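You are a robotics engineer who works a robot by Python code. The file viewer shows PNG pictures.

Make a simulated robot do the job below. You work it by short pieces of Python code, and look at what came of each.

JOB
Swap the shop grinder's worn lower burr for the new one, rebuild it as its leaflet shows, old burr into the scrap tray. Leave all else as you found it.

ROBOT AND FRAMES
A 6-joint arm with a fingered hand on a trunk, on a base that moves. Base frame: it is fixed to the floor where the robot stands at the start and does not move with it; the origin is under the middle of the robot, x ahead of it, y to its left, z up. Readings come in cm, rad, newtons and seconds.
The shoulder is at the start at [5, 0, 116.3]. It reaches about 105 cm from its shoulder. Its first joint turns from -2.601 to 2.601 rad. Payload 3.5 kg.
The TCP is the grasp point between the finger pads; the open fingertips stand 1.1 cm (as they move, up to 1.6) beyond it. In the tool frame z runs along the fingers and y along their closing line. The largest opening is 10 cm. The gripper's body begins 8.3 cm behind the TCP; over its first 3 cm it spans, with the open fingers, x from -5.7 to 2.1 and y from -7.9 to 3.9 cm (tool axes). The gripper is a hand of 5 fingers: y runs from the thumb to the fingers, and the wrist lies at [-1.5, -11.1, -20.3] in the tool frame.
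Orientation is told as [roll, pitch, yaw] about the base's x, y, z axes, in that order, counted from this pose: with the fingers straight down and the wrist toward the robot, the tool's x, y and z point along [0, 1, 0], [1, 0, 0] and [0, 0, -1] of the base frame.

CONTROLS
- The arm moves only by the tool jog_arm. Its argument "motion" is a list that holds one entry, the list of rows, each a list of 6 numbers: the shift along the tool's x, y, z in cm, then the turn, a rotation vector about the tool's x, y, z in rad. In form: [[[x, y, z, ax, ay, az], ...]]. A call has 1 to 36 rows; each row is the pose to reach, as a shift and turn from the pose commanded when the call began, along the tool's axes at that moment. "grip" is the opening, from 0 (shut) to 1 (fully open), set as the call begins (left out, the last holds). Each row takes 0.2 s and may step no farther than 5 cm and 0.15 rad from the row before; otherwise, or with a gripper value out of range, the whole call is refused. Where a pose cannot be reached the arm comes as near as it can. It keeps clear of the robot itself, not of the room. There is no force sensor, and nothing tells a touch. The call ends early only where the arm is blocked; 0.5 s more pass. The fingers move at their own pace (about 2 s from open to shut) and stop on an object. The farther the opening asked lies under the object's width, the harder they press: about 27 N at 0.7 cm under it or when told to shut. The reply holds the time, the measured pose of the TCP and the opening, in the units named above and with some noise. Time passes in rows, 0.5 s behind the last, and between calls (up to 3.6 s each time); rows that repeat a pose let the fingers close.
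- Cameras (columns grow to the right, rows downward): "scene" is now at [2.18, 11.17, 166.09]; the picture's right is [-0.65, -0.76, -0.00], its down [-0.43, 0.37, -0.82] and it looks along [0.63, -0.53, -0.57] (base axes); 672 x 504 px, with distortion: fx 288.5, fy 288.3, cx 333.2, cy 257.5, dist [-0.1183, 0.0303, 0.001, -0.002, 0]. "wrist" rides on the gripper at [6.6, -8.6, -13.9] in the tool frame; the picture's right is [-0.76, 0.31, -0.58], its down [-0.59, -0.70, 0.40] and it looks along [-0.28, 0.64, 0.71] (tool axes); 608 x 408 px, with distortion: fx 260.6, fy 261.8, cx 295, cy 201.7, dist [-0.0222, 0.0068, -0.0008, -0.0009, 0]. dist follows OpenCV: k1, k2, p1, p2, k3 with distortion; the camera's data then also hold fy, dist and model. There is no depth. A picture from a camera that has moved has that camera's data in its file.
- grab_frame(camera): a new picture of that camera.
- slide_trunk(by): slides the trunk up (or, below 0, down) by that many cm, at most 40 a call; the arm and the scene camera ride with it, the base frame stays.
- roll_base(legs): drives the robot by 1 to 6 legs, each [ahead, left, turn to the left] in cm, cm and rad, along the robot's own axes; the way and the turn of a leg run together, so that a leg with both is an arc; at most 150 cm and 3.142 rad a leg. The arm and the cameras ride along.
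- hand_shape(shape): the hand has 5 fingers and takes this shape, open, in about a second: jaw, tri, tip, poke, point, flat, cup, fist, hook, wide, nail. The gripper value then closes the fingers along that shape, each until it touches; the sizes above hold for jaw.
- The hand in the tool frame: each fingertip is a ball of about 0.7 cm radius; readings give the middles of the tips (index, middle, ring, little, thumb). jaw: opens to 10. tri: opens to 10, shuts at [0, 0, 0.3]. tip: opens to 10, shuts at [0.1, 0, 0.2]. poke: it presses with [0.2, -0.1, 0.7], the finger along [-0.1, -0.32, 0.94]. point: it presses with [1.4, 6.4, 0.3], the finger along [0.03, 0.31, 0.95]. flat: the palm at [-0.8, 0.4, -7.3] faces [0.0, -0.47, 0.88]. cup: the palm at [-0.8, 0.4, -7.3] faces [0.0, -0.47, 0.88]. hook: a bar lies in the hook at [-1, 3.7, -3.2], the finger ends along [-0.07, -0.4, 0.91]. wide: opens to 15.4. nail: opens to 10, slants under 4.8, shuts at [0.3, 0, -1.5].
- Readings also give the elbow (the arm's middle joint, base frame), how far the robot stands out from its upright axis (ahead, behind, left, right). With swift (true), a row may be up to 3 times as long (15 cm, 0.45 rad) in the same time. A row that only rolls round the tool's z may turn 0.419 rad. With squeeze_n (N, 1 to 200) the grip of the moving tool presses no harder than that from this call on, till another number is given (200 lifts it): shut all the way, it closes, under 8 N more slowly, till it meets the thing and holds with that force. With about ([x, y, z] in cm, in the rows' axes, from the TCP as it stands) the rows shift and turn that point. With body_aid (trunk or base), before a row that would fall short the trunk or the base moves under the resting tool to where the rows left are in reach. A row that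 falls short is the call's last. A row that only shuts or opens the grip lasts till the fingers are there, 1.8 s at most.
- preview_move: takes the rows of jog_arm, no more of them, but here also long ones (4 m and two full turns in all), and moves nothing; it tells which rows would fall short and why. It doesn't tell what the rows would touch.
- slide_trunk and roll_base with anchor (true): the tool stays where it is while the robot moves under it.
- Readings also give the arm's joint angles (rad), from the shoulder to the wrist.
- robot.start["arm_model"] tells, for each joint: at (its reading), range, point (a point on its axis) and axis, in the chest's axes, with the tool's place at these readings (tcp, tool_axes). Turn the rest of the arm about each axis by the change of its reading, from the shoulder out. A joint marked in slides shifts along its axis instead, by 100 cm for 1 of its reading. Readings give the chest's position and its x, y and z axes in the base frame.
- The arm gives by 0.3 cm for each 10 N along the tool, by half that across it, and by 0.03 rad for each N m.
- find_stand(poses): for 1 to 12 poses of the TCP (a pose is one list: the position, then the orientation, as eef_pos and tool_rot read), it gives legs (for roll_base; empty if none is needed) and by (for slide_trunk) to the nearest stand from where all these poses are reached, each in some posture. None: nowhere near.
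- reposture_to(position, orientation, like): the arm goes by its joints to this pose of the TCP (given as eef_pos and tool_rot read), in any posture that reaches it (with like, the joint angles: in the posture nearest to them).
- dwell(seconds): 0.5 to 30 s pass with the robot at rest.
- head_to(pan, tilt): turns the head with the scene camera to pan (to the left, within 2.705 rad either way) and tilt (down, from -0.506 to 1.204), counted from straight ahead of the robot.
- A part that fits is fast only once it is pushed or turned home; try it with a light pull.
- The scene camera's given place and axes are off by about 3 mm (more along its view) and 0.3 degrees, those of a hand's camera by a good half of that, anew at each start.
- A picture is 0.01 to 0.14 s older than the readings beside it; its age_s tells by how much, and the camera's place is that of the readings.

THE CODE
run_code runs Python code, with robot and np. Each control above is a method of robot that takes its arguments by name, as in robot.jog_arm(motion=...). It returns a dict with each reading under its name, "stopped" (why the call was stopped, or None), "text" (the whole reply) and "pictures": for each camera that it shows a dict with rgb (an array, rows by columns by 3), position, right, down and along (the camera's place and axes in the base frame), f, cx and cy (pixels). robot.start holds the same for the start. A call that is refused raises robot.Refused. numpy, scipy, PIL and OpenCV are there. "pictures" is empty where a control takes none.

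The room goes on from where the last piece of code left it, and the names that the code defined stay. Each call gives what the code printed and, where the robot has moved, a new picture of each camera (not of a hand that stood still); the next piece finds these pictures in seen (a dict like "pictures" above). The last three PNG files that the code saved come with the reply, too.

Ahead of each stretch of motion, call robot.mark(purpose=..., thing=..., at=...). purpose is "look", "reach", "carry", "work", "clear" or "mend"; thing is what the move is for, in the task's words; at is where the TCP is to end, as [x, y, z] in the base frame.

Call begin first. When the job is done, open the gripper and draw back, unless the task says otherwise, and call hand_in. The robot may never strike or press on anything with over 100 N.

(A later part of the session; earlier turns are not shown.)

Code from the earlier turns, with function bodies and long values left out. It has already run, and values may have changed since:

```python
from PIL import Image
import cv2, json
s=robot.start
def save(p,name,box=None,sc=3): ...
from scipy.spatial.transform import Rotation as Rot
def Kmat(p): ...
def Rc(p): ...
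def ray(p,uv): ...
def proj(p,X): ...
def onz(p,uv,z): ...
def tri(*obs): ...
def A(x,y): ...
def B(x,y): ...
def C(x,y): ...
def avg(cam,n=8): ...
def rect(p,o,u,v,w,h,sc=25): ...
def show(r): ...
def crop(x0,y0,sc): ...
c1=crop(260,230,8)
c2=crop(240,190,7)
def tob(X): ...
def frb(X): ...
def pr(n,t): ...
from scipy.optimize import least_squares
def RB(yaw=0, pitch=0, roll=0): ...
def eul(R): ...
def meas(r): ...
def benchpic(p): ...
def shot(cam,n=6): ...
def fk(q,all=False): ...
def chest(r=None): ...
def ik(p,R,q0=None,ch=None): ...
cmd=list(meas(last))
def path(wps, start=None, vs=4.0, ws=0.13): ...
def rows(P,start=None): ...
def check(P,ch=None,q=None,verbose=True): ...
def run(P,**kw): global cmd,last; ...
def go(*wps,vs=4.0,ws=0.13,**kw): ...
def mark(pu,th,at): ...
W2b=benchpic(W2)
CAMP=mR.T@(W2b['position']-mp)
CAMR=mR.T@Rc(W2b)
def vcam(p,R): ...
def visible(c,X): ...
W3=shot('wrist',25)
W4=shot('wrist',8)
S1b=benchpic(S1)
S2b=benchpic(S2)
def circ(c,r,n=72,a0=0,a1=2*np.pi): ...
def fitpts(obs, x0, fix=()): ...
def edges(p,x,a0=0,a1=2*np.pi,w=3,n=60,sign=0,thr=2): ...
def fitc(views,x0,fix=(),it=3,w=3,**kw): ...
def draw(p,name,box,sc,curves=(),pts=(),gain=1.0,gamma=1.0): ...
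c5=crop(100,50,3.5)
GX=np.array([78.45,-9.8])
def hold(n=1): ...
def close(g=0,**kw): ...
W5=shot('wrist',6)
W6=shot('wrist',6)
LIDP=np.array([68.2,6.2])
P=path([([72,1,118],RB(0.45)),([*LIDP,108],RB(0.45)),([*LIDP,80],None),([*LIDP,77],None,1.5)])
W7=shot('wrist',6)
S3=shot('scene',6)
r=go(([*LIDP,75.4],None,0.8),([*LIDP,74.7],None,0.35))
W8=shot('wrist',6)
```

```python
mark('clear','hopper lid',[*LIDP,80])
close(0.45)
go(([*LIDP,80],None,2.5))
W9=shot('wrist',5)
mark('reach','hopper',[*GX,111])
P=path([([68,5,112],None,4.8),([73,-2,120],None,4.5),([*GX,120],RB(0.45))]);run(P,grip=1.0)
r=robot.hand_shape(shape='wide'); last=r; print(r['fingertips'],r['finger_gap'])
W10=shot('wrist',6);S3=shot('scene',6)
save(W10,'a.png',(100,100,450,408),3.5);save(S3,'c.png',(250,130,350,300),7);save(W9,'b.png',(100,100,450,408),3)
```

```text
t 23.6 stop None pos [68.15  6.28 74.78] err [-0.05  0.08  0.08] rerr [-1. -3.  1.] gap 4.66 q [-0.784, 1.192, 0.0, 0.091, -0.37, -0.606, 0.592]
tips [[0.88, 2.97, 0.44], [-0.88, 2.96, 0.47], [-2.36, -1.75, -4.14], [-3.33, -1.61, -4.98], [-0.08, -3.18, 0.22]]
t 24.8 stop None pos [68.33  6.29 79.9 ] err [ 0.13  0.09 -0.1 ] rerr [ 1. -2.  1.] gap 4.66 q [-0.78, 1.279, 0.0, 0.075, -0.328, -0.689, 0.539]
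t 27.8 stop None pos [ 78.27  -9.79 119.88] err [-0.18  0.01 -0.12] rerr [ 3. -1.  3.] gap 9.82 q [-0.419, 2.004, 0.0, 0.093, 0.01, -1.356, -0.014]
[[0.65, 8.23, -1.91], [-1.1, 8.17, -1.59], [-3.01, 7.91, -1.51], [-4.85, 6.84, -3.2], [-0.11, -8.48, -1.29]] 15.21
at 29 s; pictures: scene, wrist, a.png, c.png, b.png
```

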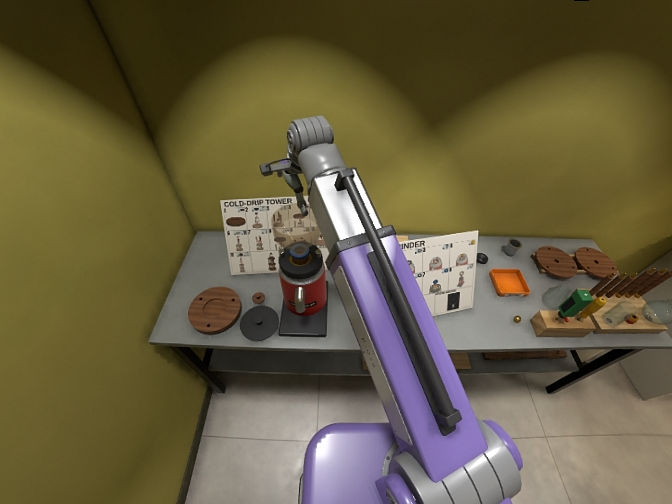

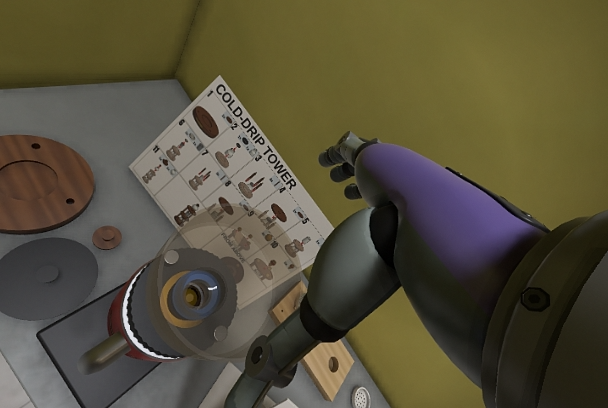

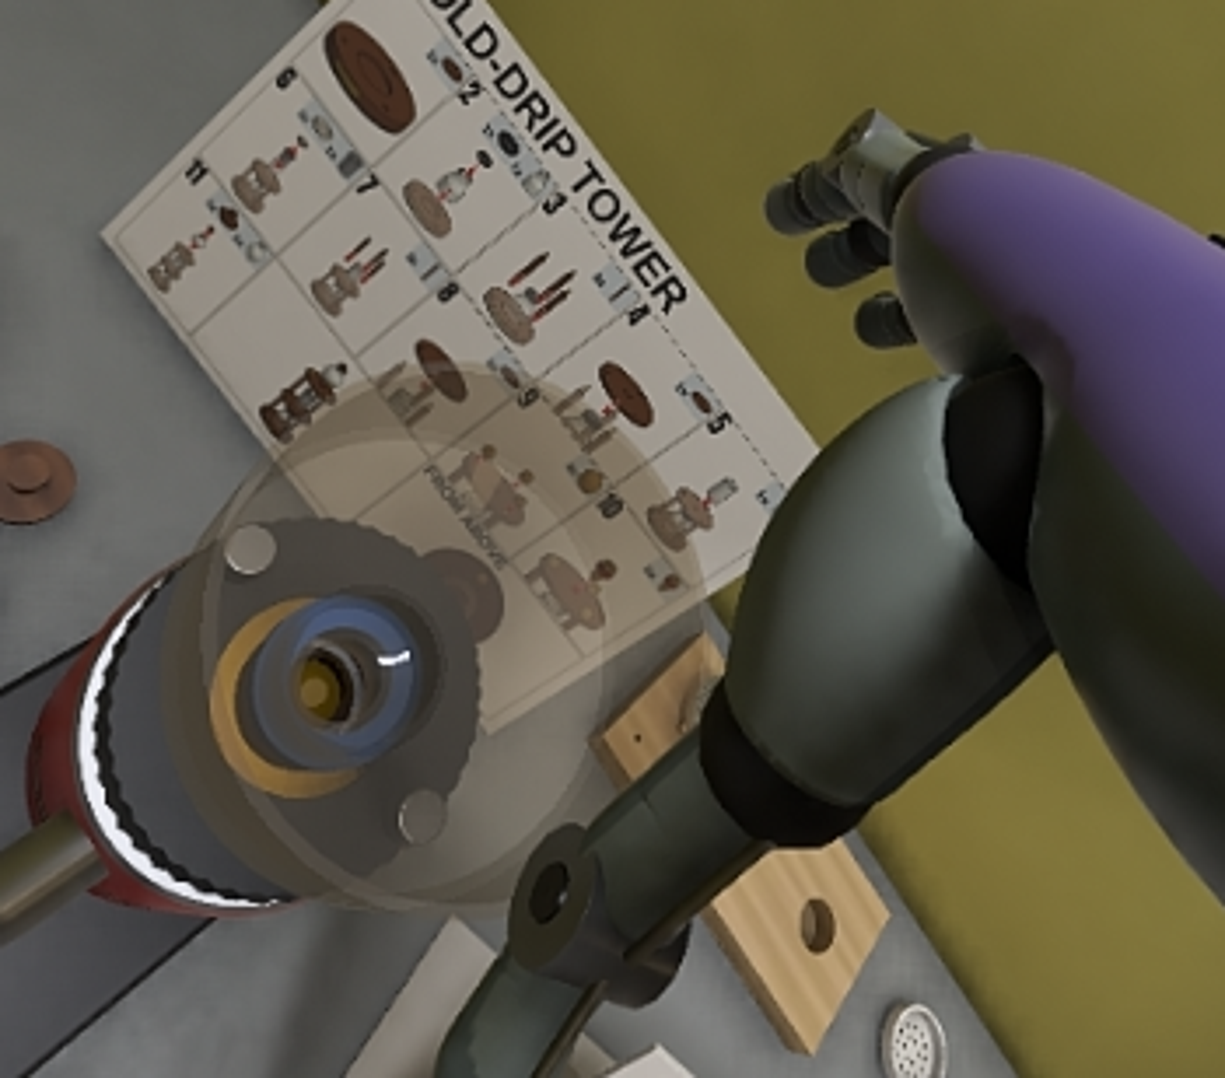

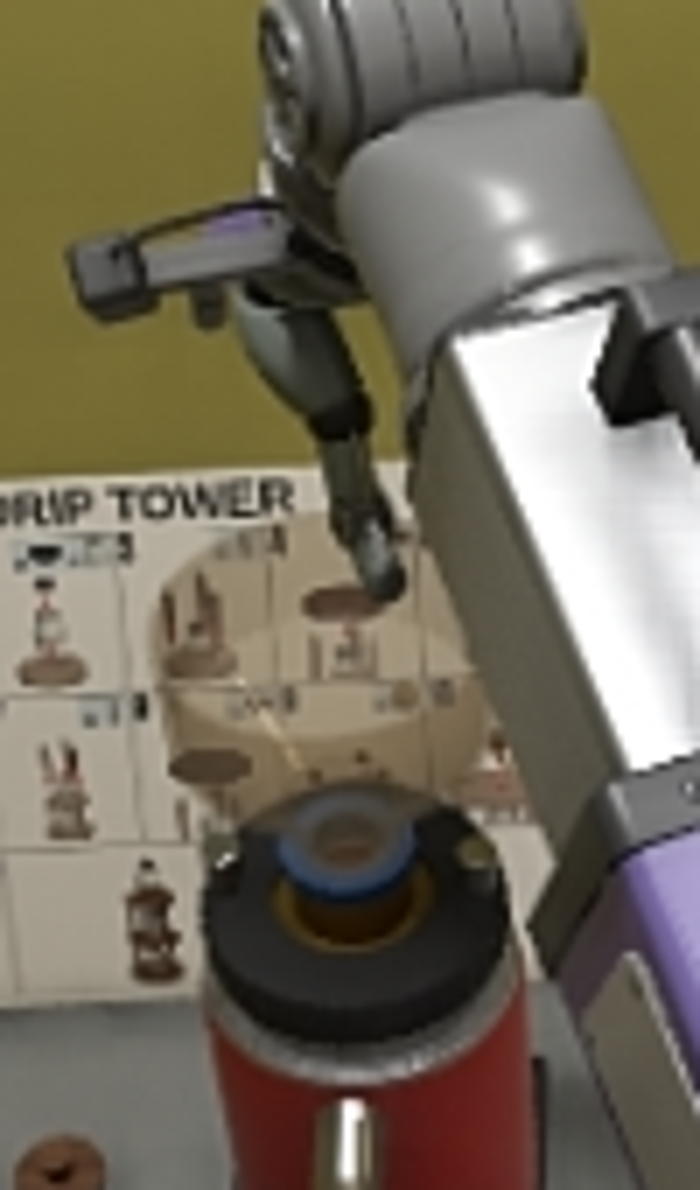

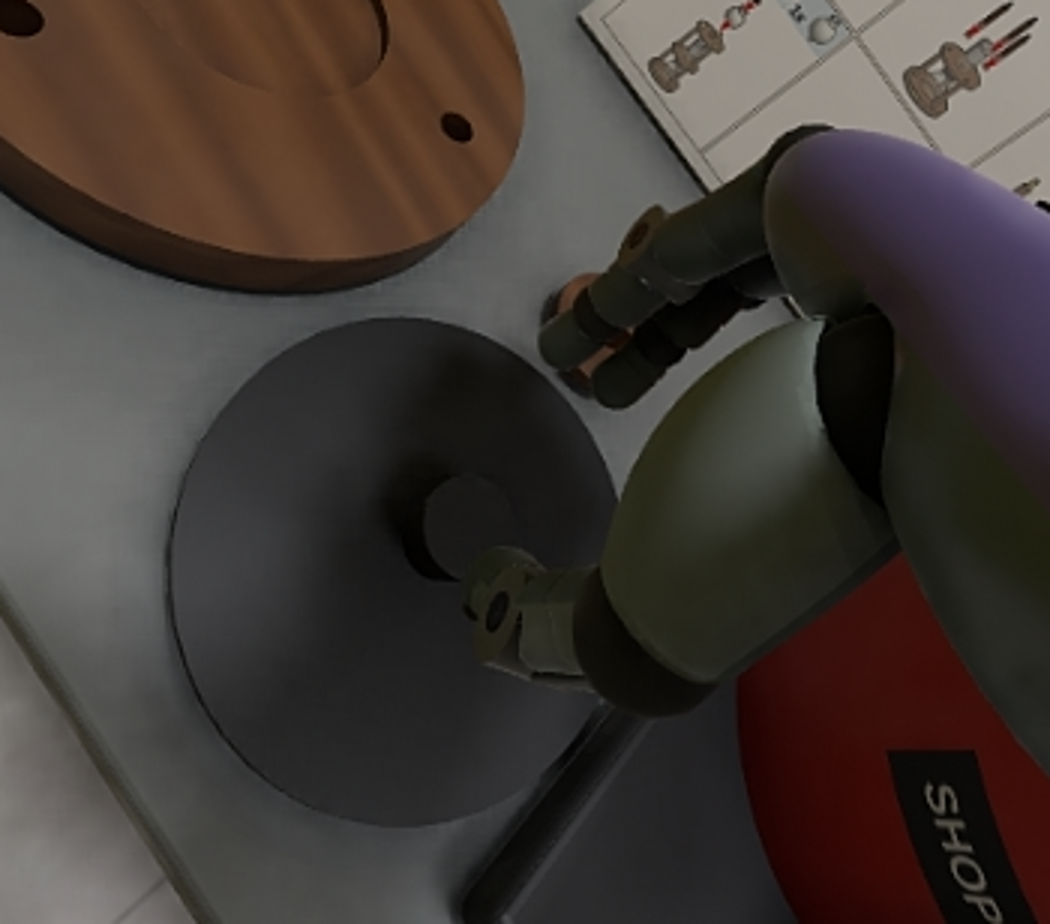

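```python
def toolray(uv):
    o,d=ray(W2b,uv); return CAMP, CAMR@(Rc(W2b).T@d)
def ontool(uv,ax,val):
    o,d=toolray(uv); return o+d*(val-o[ax])/d[ax]
def tproj(X): return proj(vcam(np.zeros(3),np.eye(3)),X)
c6=crop(100,100,3.5)
print('thumb IP',[ontool(c6(548,892),0,x) for x in (0.7,1.0)],tproj([-0.11,-8.48,-1.29]))
print('index',tproj([0.65,8.23,-1.91]),c6(790,210), 'PIP',ontool(c6(860,135),0,1.4))
x,e=fitpts([(W10,[c6(*q) for q in[(450,362),(300,410),(205,540),(200,700),(300,870),(450,912),(700,560),(600,405)]]),(S3,[crop(250,130,7)(*q) for q in[(148,650),(220,545),(330,512),(200,740),(350,765),(460,720)]])],[78.6,-9.9,112.8,6.3]);print(x,e)
print('hopper',fitc([(W10,-0.3,3.6)],[78.35,-9.74,112.7,6.5],fix=(2,)))
print('collar',fitc([(W10,0.5,5.3),(S2b,1.8,4.4),(S1b,1.2,4.0)],[78.4,-9.8,97.5,6.5]))
print('posts',tri((W10,c6(250,548)),(S2b,c2(289,428)),(S1b,c1(195,445))),tri((W10,c6(422,817)),(S2b,c2(542,430)),(S1b,c1(428,385))))
print('lid',fitc([(W9,0.5,4.2),(W10,)],[68.2,6.2,73.3,6.8]))
draw(W10,'a.png',(100,180,320,380),6,[circ([78.4,-9.8,112.7],6.5),circ([78.4,-9.8,97.5],6.5),circ([78.4,-9.8,100.5],2.6)],gamma=0.7)
```

```text
thumb IP [array([ 0.7 , -6.53, -1.98]), array([ 1.  , -6.64, -2.58])] [245.32 411.55]
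index [329.78 156.24] (325.2142857142857, 159.5) PIP [ 1.4   7.09 -4.67]
[ 78.93  -9.78 111.51   7.05] 1.33
hopper (array([ 78.36,  -9.72, 112.7 ,   6.57]), 0.56, [53])
collar (array([78.35, -9.71, 97.29,  6.59]), 0.52, [44, 51, 50])
posts (array([ 78.25,  -4.29, 100.01]), [0.16, 0.16, 0.03]) (array([ 78.33, -15.3 ,  99.89]), [0.15, 0.15, 0.1])
lid (array([68.15,  5.92, 73.41,  6.92]), 0.48, [33, 45])
at 29 s; pictures: a.png
```

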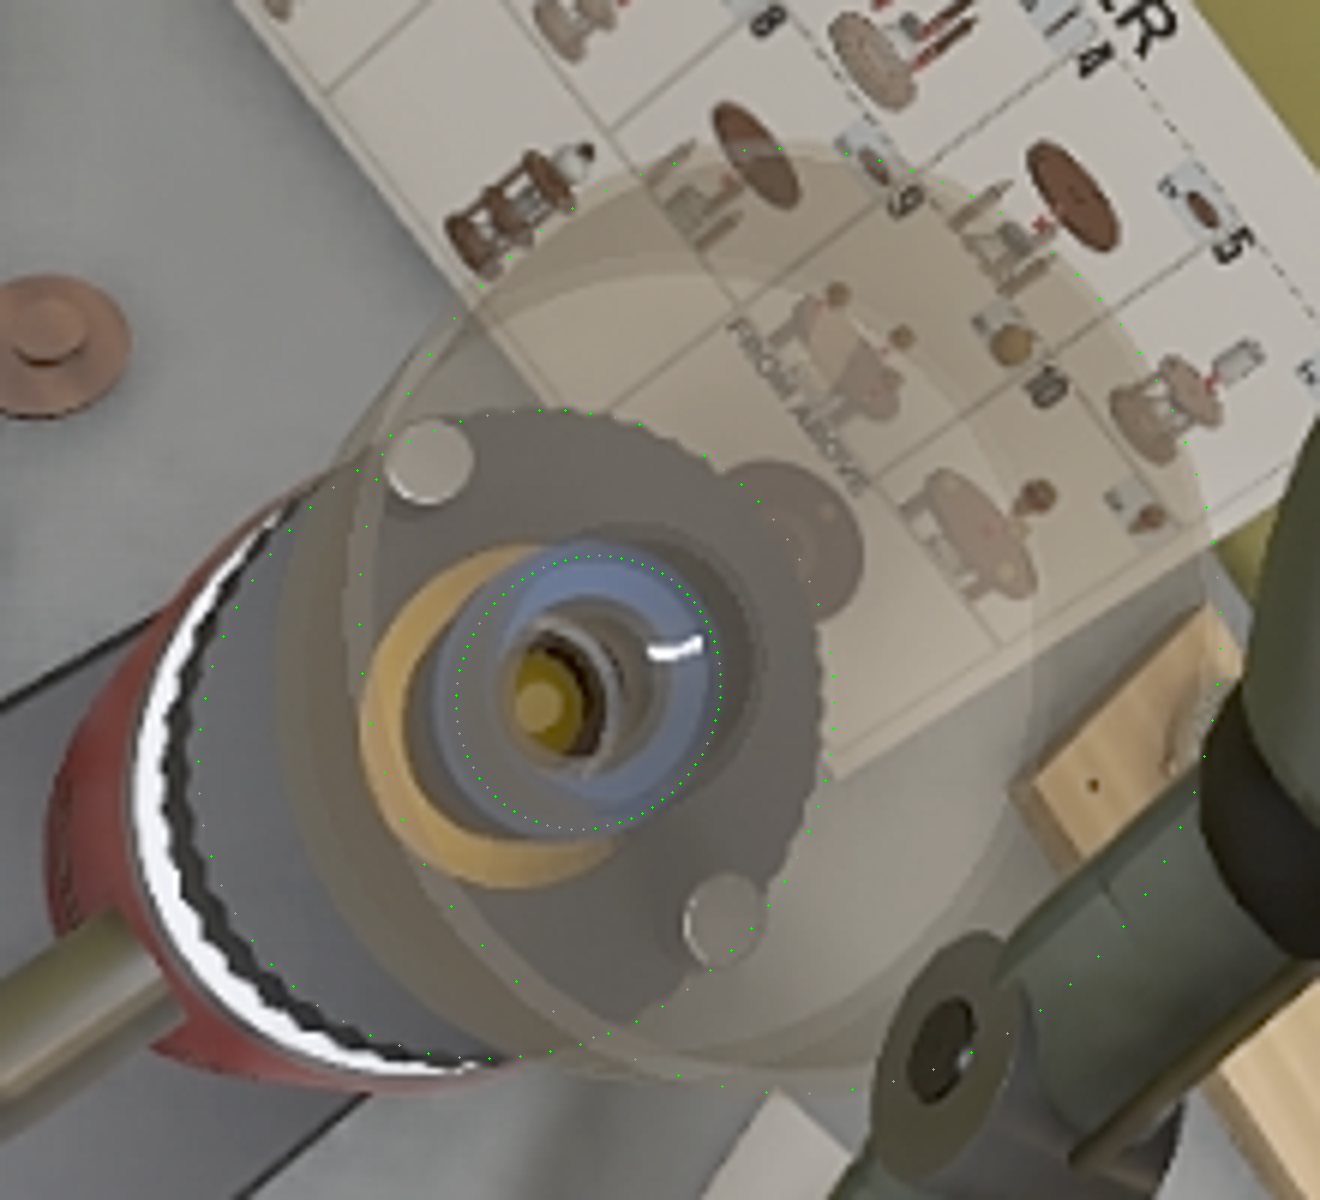

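```python
def tdraw(p,box,sc,pts,gamma=0.6):
    im=np.clip(255*(p['rgb']/255.)**gamma,0,255).astype(np.uint8)
    im=np.array(Image.fromarray(im).crop(box).resize((int((box[2]-box[0])*sc),int((box[3]-box[1])*sc)),Image.BICUBIC))
    for X in pts:
        q=(tproj(X)+.5-box[:2])*sc; rr=0.7/((np.array(X)-CAMP)@CAMR[:,2])*261*sc
        cv2.circle(im,(int(q[0]),int(q[1])),int(rr),(0,255,0),1)
    return im
b=(210,120,410,408)
Image.fromarray(np.hstack([tdraw(W10,b,3,[[0.65,8.23,-1.91],[-1.1,8.17,-1.59],[-3.01,7.91,-1.51],[-0.11,-8.48,-1.29]]),tdraw(W3,b,3,s['fingertips']),tdraw(W4,b,3,[[0.88,3.56,0.38],[-0.87,3.42,0.4],[-0.03,-3.45,0.31]])])).save('a.png')
```

```text
at 29 s; pictures: a.png
```

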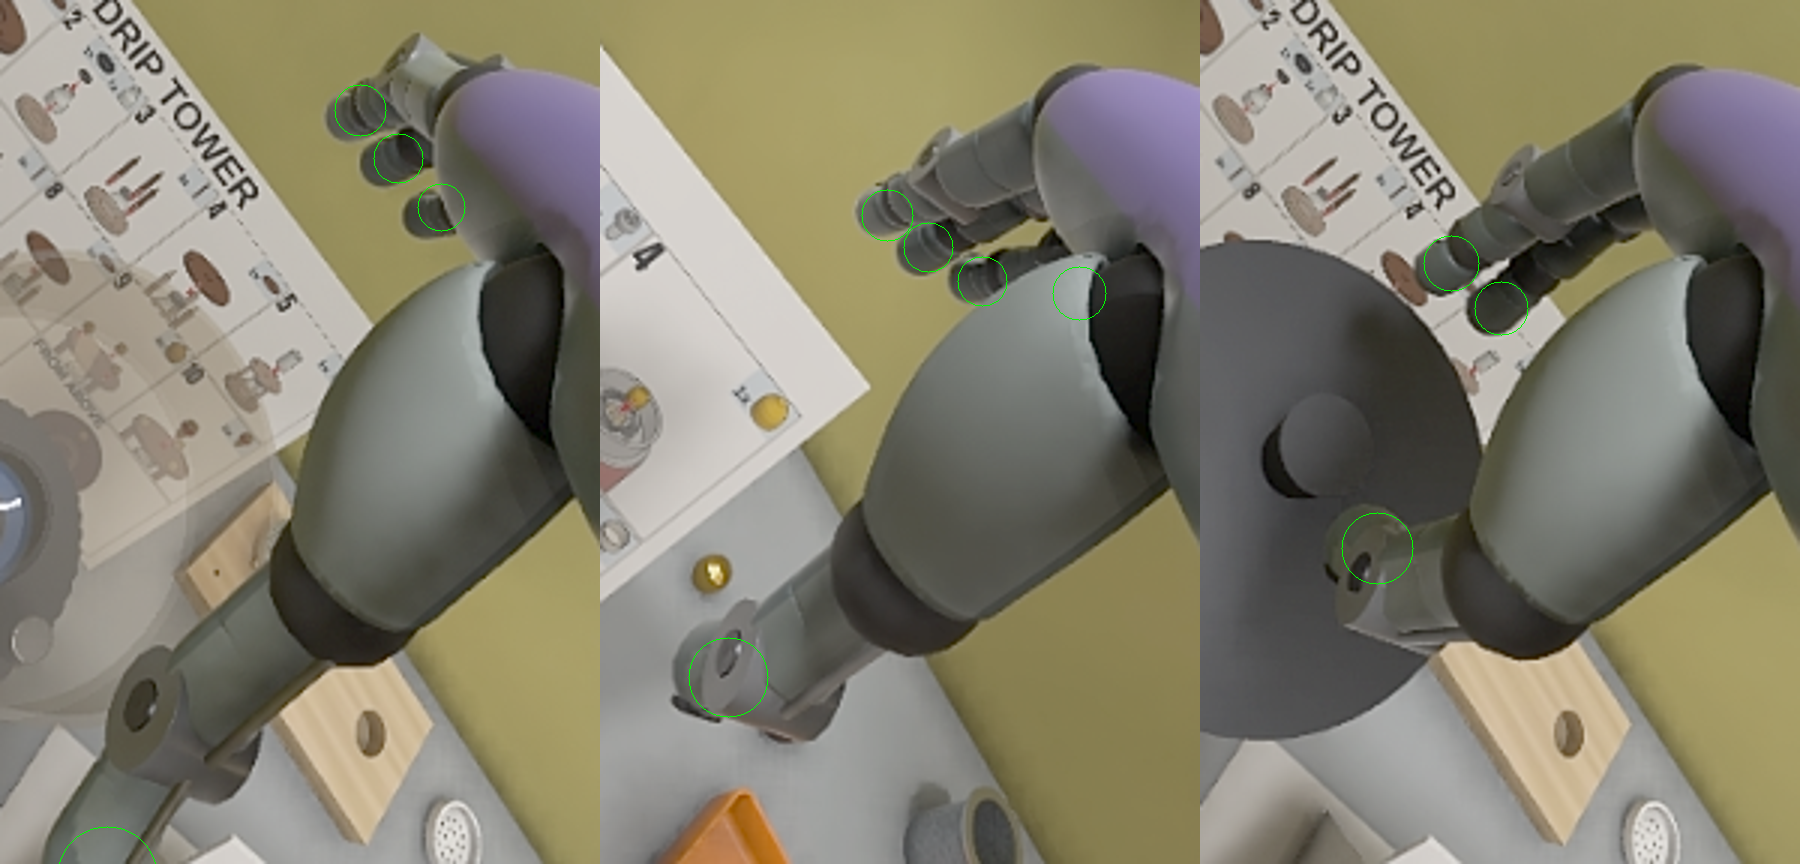

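```python
GX=np.array([78.35,-9.75])
Rh=RB(0.45,0.03)
def tcp_for(obj,R,off): return np.array(obj,float)-R@np.array(off,float)
ph=tcp_for([*GX,112.7],Rh,[-0.5,0.25,-1.6]); print(ph)
mark('reach','hopper',ph)
go((ph+[0,0,3],Rh,3),(ph,Rh,1.0))
close(0.5,squeeze_n=20)
W11=shot('wrist',5);S3=shot('scene',5)
Image.fromarray(tdraw(W11,(130,120,430,408),4,last['fingertips'])).save('a.png');save(S3,'c.png',(250,160,350,300),7)
```

```text
[ 77.86  -9.43 111.11]
t 30.3 stop None pos [ 77.76  -9.36 111.15] err [-0.1   0.07  0.04] rerr [-1. -6.  2.] gap 15.31 q [-0.433, 1.861, 0.0, 0.065, -0.003, -1.239, -0.002]
t 31.6 stop None pos [ 77.79  -9.37 111.38] err [-0.08  0.06  0.27] rerr [-1. -2.  3.] gap 13.47 q [-0.433, 1.864, 0.0, 0.066, 0.0, -1.248, -0.002]
tips [[0.58, 7.23, -1.08], [-1.13, 7.51, -0.75], [-2.6, 7.39, -0.86], [-4.34, 6.19, -2.72], [-0.04, -7.69, -0.72]]
at 32 s; pictures: scene, wrist, a.png, c.png
```

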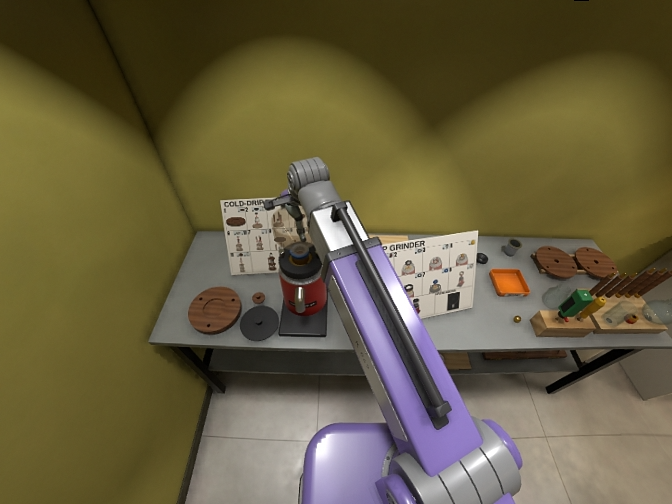

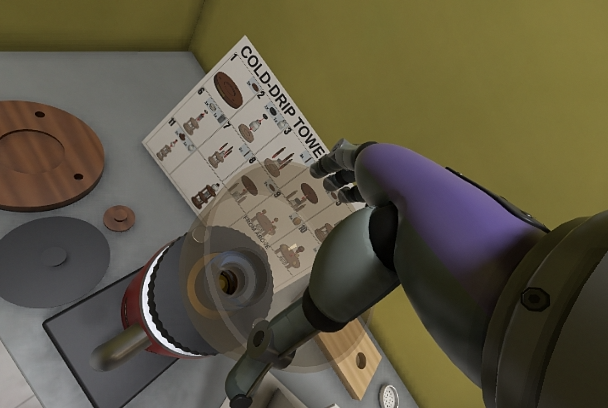

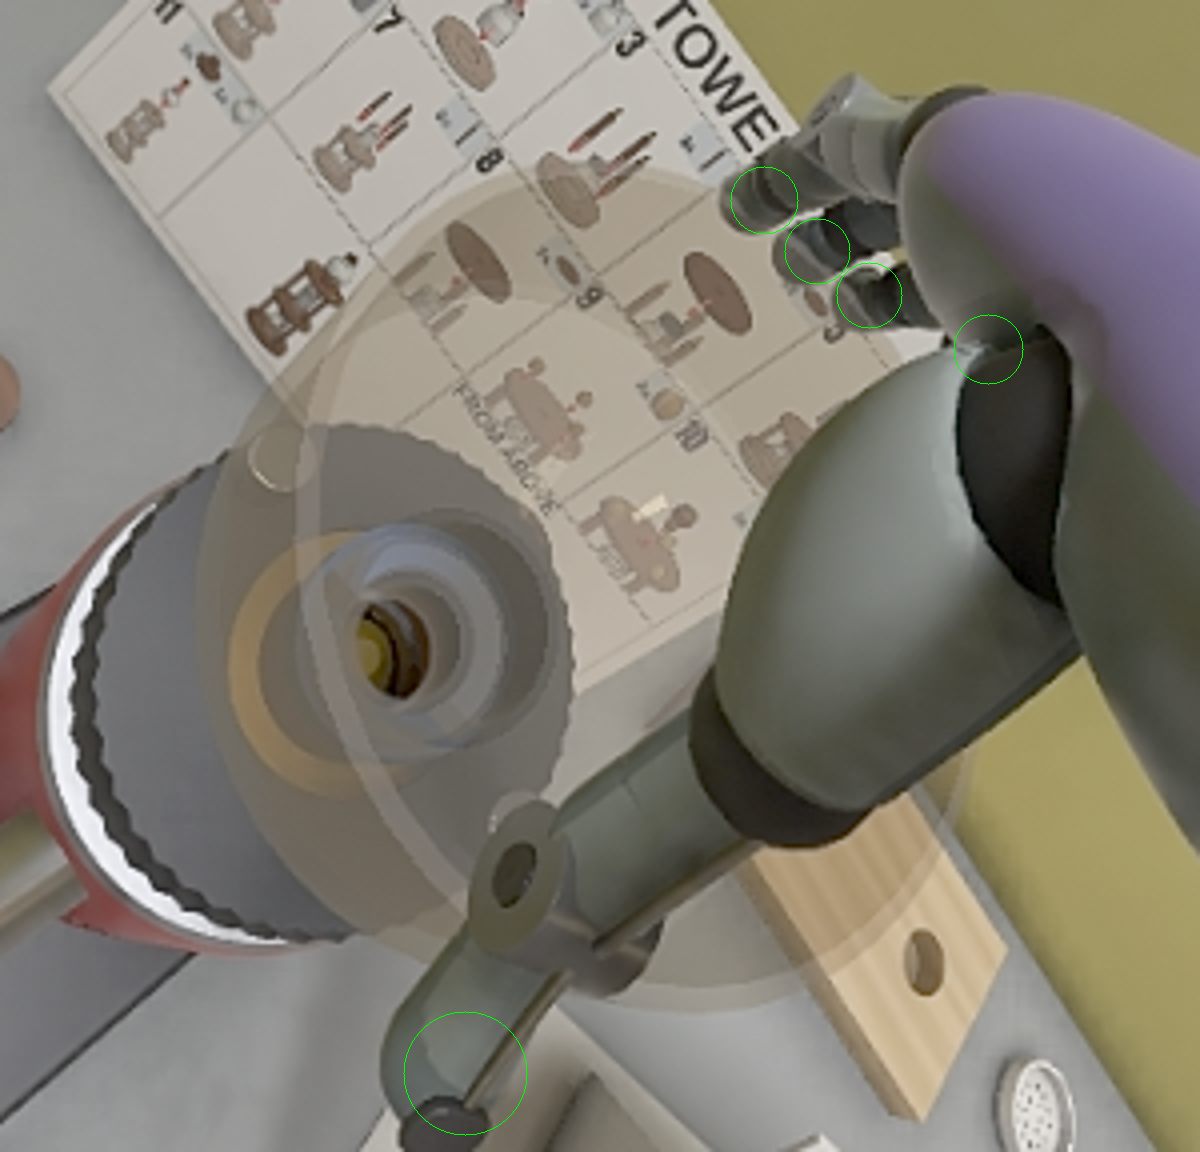

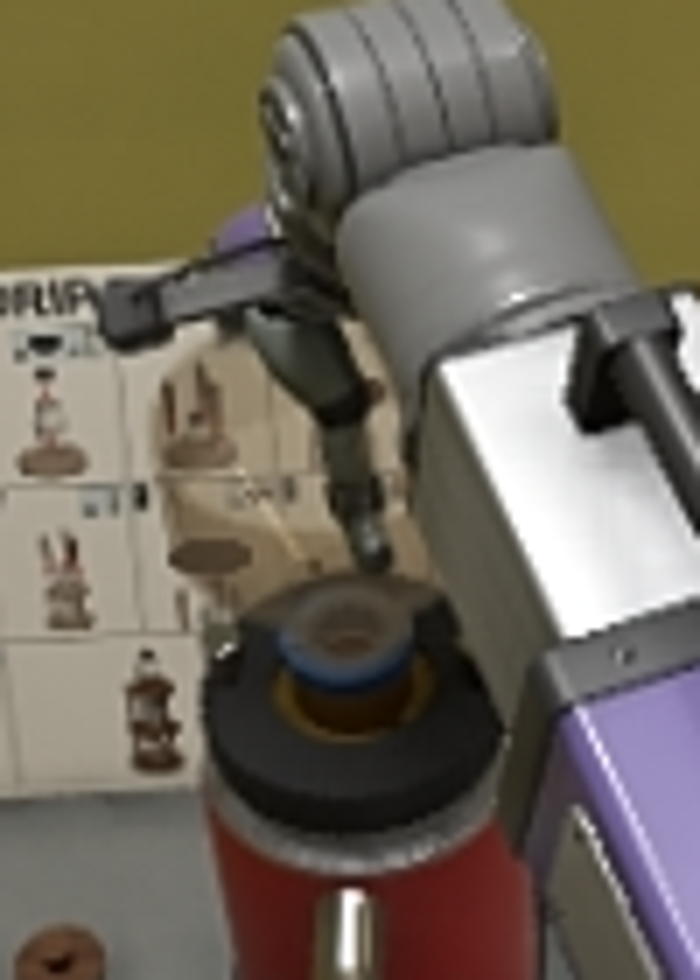

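```python
mark('carry','hopper',ph+[0,0,1.4])
r=go((ph+[0,0,1.4],Rh,0.35)); print(r['fingertips'])
W12=shot('wrist',5);S3=shot('scene',5)
Image.fromarray(tdraw(W12,(130,120,430,408),4,last['fingertips'])).save('a.png');save(S3,'c.png',(250,160,350,300),7)
```

```text
t 33.0 stop None pos [ 77.68  -9.26 112.52] err [-0.19  0.17  0.01] rerr [-3.  1.  1.] gap 12.55 q [-0.433, 1.885, 0.0, 0.07, -0.002, -1.269, 0.0]
[[0.59, 6.63, -0.78], [-1.11, 7.06, -0.39], [-2.74, 6.86, -0.71], [-4.29, 5.99, -2.62], [0.02, -6.98, -0.17]]
at 33 s; pictures: scene, wrist, a.png, c.png
```

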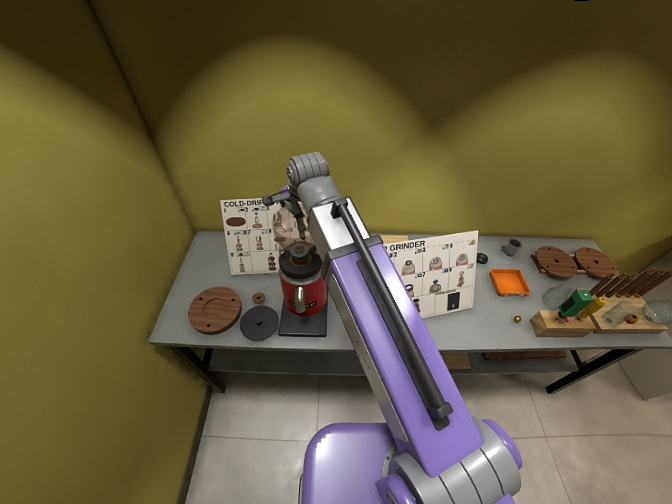

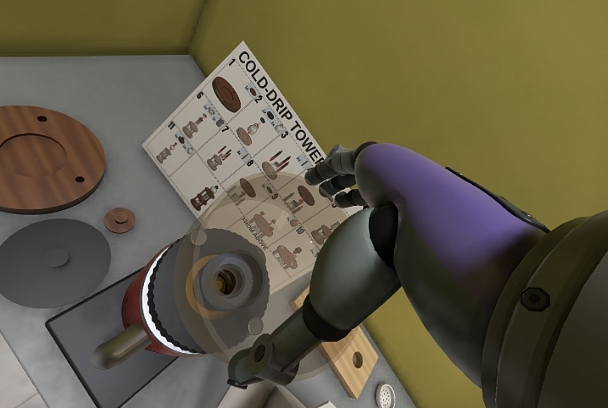

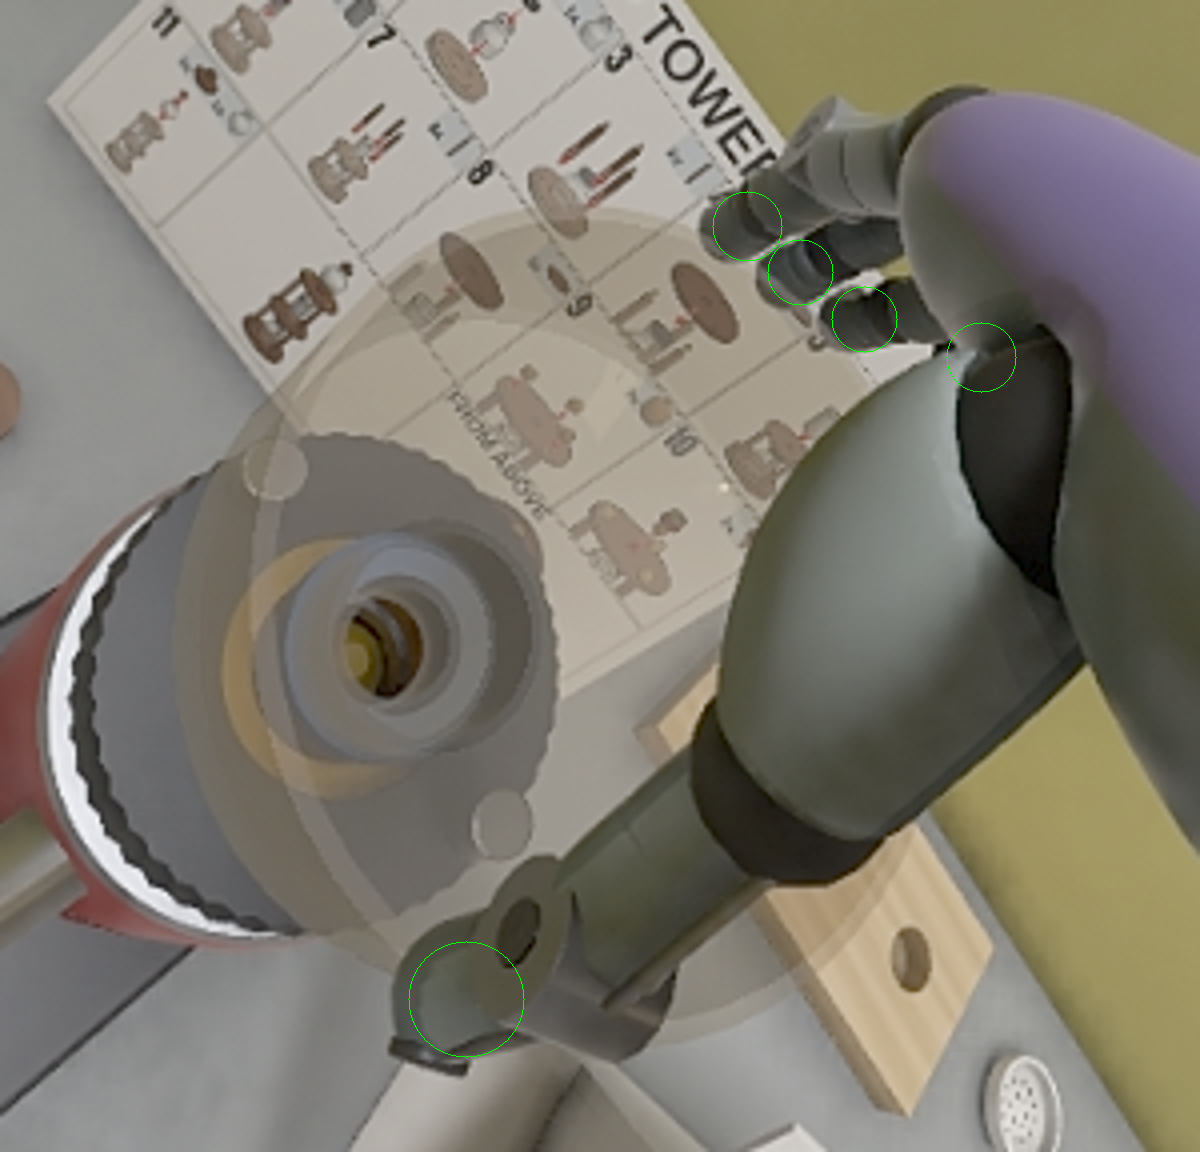

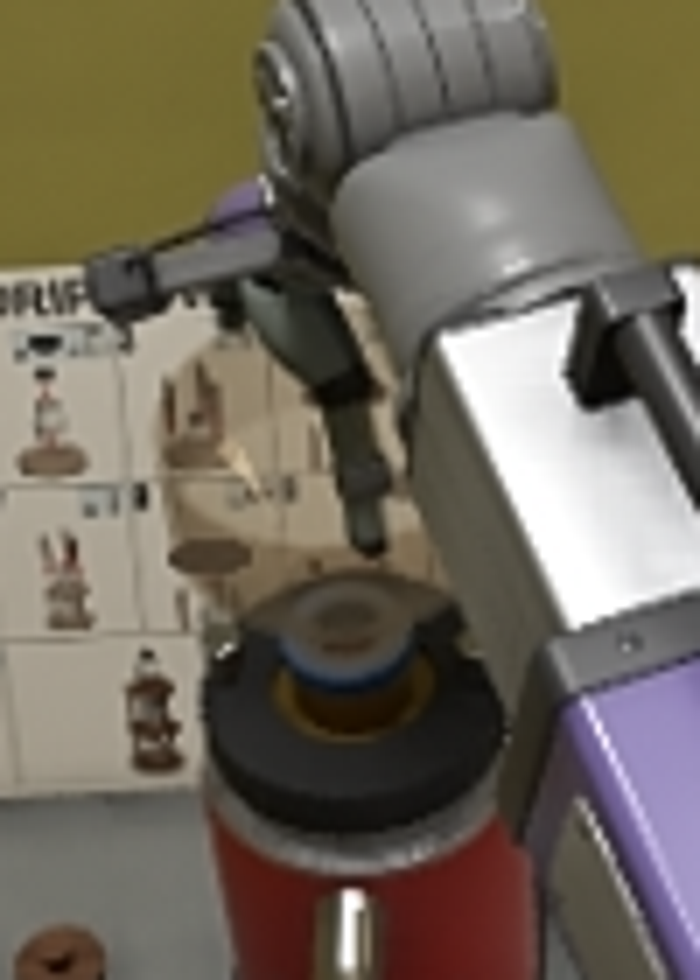

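```python
def tcirc(x,r,n=72,a0=0,a1=2*np.pi,dz=0):
    t=np.linspace(a0,a1,n); M=Rot.from_rotvec([x[3],x[4],0]).as_matrix()
    return np.array(x[:3])+np.c_[r*np.cos(t),r*np.sin(t),0*t+dz]@M.T
def fit3d(sets,x0,prior=0.0):
    # sets: [(pic,[uv],r,dz)]
    x0=np.array(x0,float)
    def f(x):
        o=[]
        for p,U,r_,dz in sets:
            Cc=proj(p,tcirc(x,r_,400,dz=dz))
            for u_ in U:
                d=Cc-u_; i=np.argmin((d**2).sum(1)); t=Cc[(i+1)%400]-Cc[i-1]; t/=np.linalg.norm(t); o.append(d[i,0]*t[1]-d[i,1]*t[0])
        return np.r_[o,prior*(x[3:]-x0[3:])]
    o=least_squares(f,x0,loss='soft_l1',f_scale=0.5); return o.x,float(np.sqrt(np.mean(o.fun**2)).round(2))
c7=crop(130,120,4)
r11=[c7(*q) for q in[(600,166),(480,185),(370,255),(300,440),(297,550),(330,720),(420,865),(700,1010),(850,975),(965,820),(900,370)]]
r12=[c7(*q) for q in[(560,207),(440,228),(340,295),(258,470),(252,600),(285,770),(365,920),(700,1042),(830,965),(910,845),(870,385)]]
for W,rr in((W11,r11),(W12,r12)):
    x,e=fit3d([(W,rr,6.57,0)],[78.35,-9.75,112.7,0,0]); print(x,e)
draw(W12,'a.png',(130,120,430,408),4,[tcirc(x,6.57),tcirc(x,6.57,dz=-5),tcirc(x,2.6,dz=-10)],gamma=0.8)
```

```text
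[ 78.22  -9.79 112.64  -0.03   0.03] 0.78
[ 77.66  -9.9  112.7   -0.01  -0.  ] 1.4
at 33 s; pictures: a.png
```

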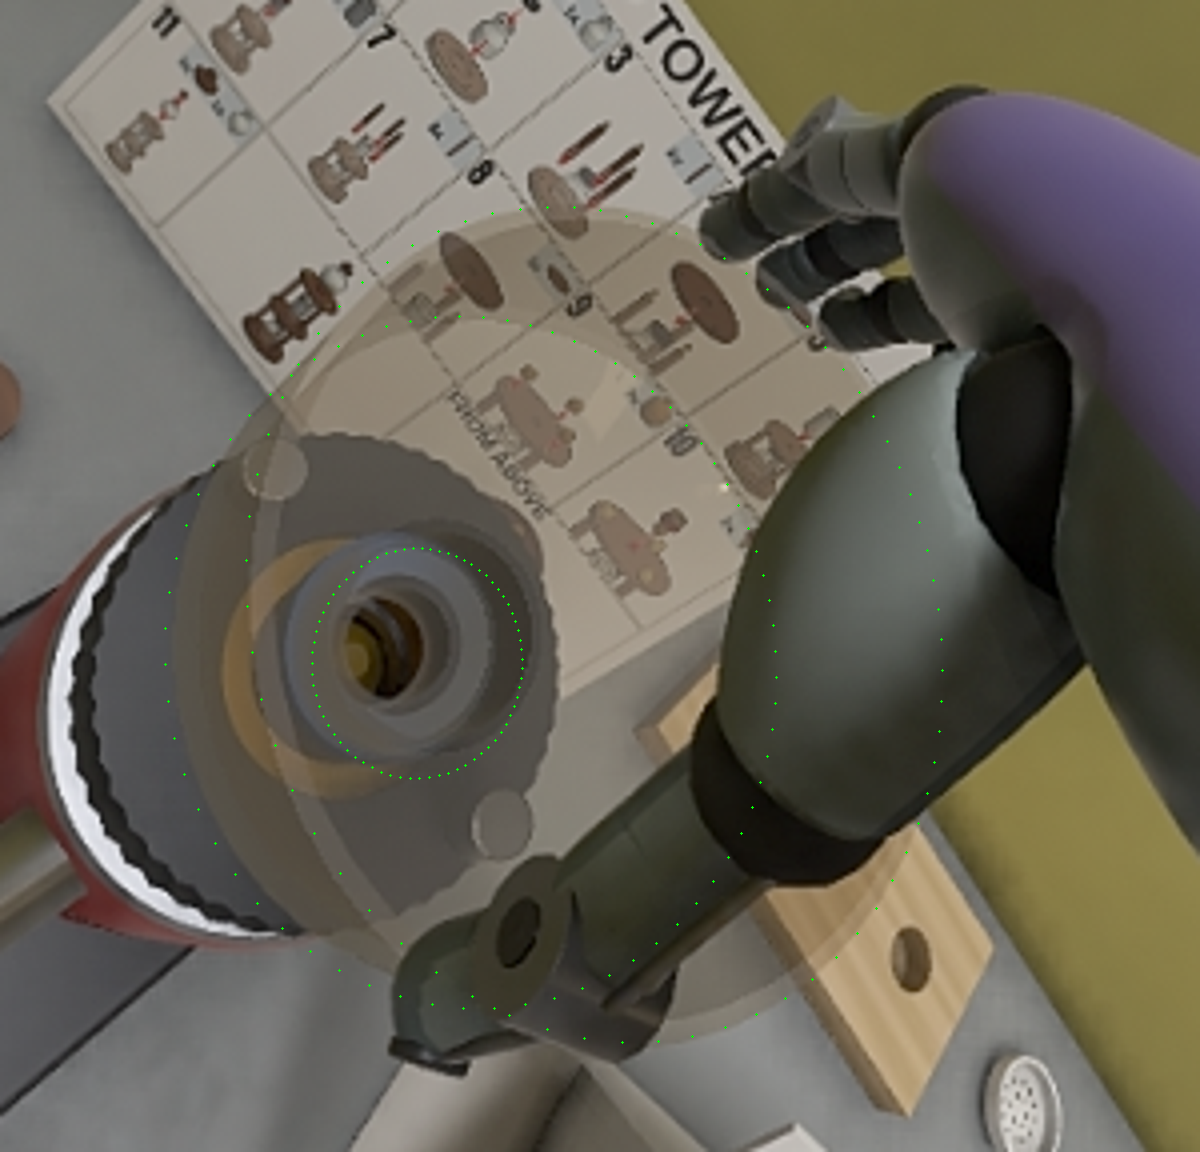

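```python
mark('mend','hopper',[*GX,112])
go((ph+[0,0,0.7],Rh,0.4))
close(1.0)
R1=RB(0.45)
go(([*GX,115],R1,2.0))
r=robot.hand_shape(shape='tri'); last=r
W13=shot('wrist',5)
print('hopper',fitc([(W13,-0.3,3.6)],[78.35,-9.74,112.7,6.57],fix=(3,)))
draw(W13,'a.png',(130,120,430,408),4,[circ([*GX,112.7],6.57),circ([*GX,112.7],6.3)],gamma=0.8)
```

```text
t 33.9 stop None pos [ 77.66  -9.29 111.87] err [-0.21  0.14  0.06] rerr [-1. -2.  2.] gap 11.33 q [-0.435, 1.871, 0.0, 0.066, -0.002, -1.255, 0.0]
t 35.0 stop None pos [ 77.66  -9.29 111.9 ] err [-0.21  0.14  0.09] rerr [-3.  1.  3.] gap 15.31 q [-0.435, 1.873, 0.0, 0.068, -0.002, -1.257, 0.0]
tips [[0.62, 8.3, -2.02], [-1.08, 8.44, -1.68], [-2.67, 8.4, -2.01], [-4.68, 7.57, -4.23], [-0.03, -8.47, -1.42]]
t 36.0 stop None pos [ 78.27  -9.74 114.94] err [-0.08  0.01 -0.06] rerr [-4. -3.  4.] gap 15.33 q [-0.422, 1.922, 0.0, 0.073, 0.003, -1.274, -0.012]
hopper (array([ 78.29,  -9.71, 112.57,   6.57]), 0.51, [51])
at 37 s; pictures: scene, wrist, a.png
```

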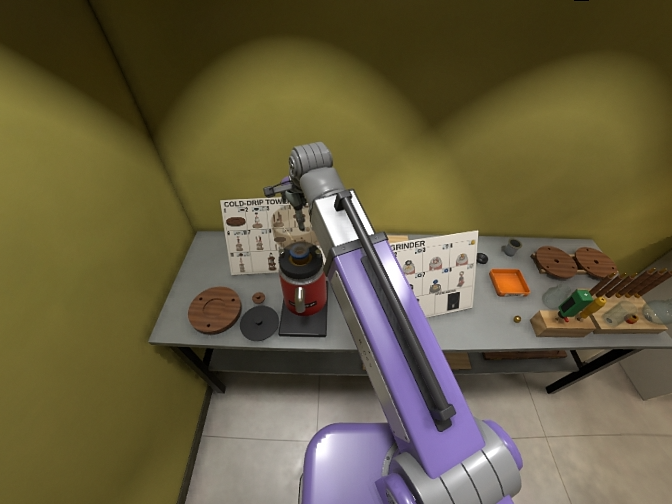

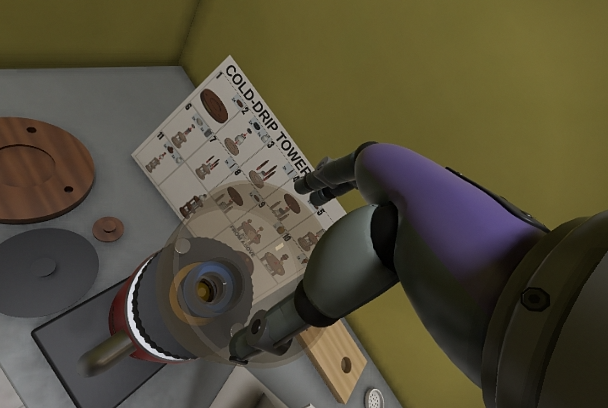

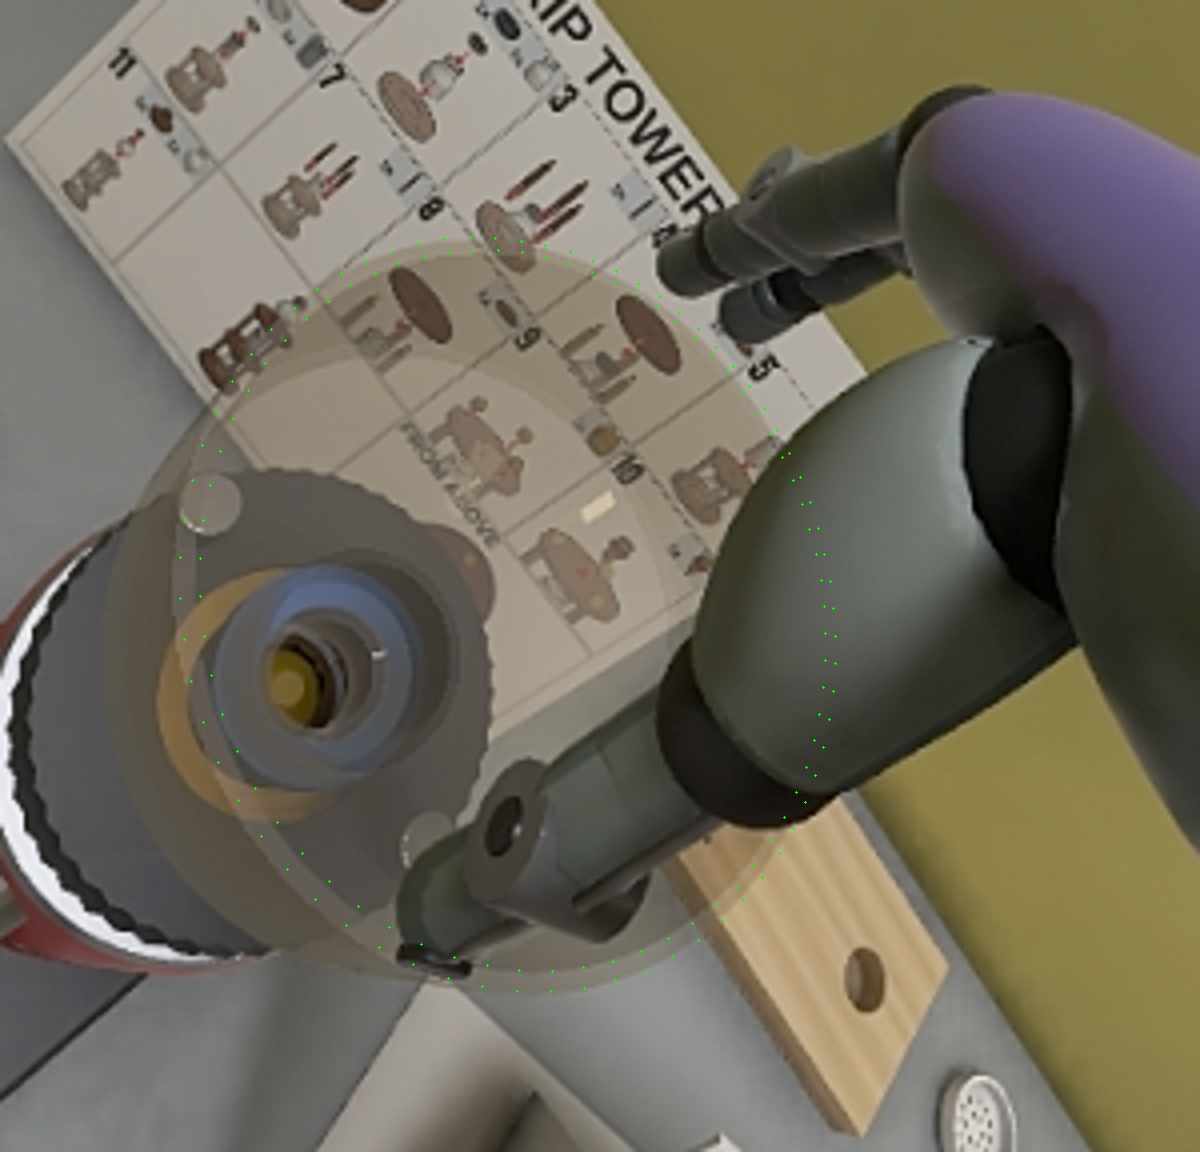

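```python
mark('reach','hopper',[*GX,111.7])
run(path([([*GX,114.4],R1,0.3),([*GX,111.7],R1,1.0)]),grip=0.8); print(last['fingertips'])
close(1.0)
mark('carry','hopper',[*GX,113])
r=go(([*GX,113.0],R1,0.35)); print(r['fingertips'])
W14=shot('wrist',5);S3=shot('scene',5)
print('hopper',fitc([(W14,0.6,3.4)],[78.35,-9.74,113.6,6.57],fix=(3,),w=5))
Image.fromarray(tdraw(W14,(130,120,430,408),4,last['fingertips'],0.8)).save('a.png');save(S3,'c.png',(250,160,350,300),7)
```

```text
t 38.3 stop None pos [ 78.26  -9.7  111.43] err [-0.09  0.05 -0.27] rerr [-4. -3.  4.] gap 7.53 q [-0.422, 1.864, 0.0, 0.063, 0.003, -1.216, -0.012]
[[0.78, 4.68, 0.17], [-0.87, 4.71, 0.43], [-2.39, -1.64, -4.11], [-3.35, -1.53, -4.83], [0.05, -4.79, 0.31]]
t 39.3 stop None pos [ 78.24  -9.71 111.48] err [-0.11  0.04 -0.22] rerr [-4. -3.  2.] gap 9.93 q [-0.424, 1.864, 0.0, 0.063, 0.003, -1.216, -0.012]
tips [[0.88, 5.5, -0.05], [-0.97, 5.42, 0.39], [-2.39, -1.64, -4.11], [-3.35, -1.53, -4.83], [-0.03, -5.54, 0.32]]
t 40.6 stop None pos [ 78.2   -9.68 112.91] err [-0.15  0.07 -0.09] rerr [-3. -5.  4.] gap 9.82 q [-0.424, 1.887, 0.0, 0.066, 0.003, -1.239, -0.01]
[[0.88, 5.5, -0.05], [-0.93, 5.6, 0.36], [-2.39, -1.64, -4.11], [-3.35, -1.53, -4.83], [0.01, -5.65, 0.27]]
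hopper (array([ 78.44,  -9.71, 113.36,   6.57]), 0.69, [35])
at 41 s; pictures: scene, wrist, a.png, c.png
```

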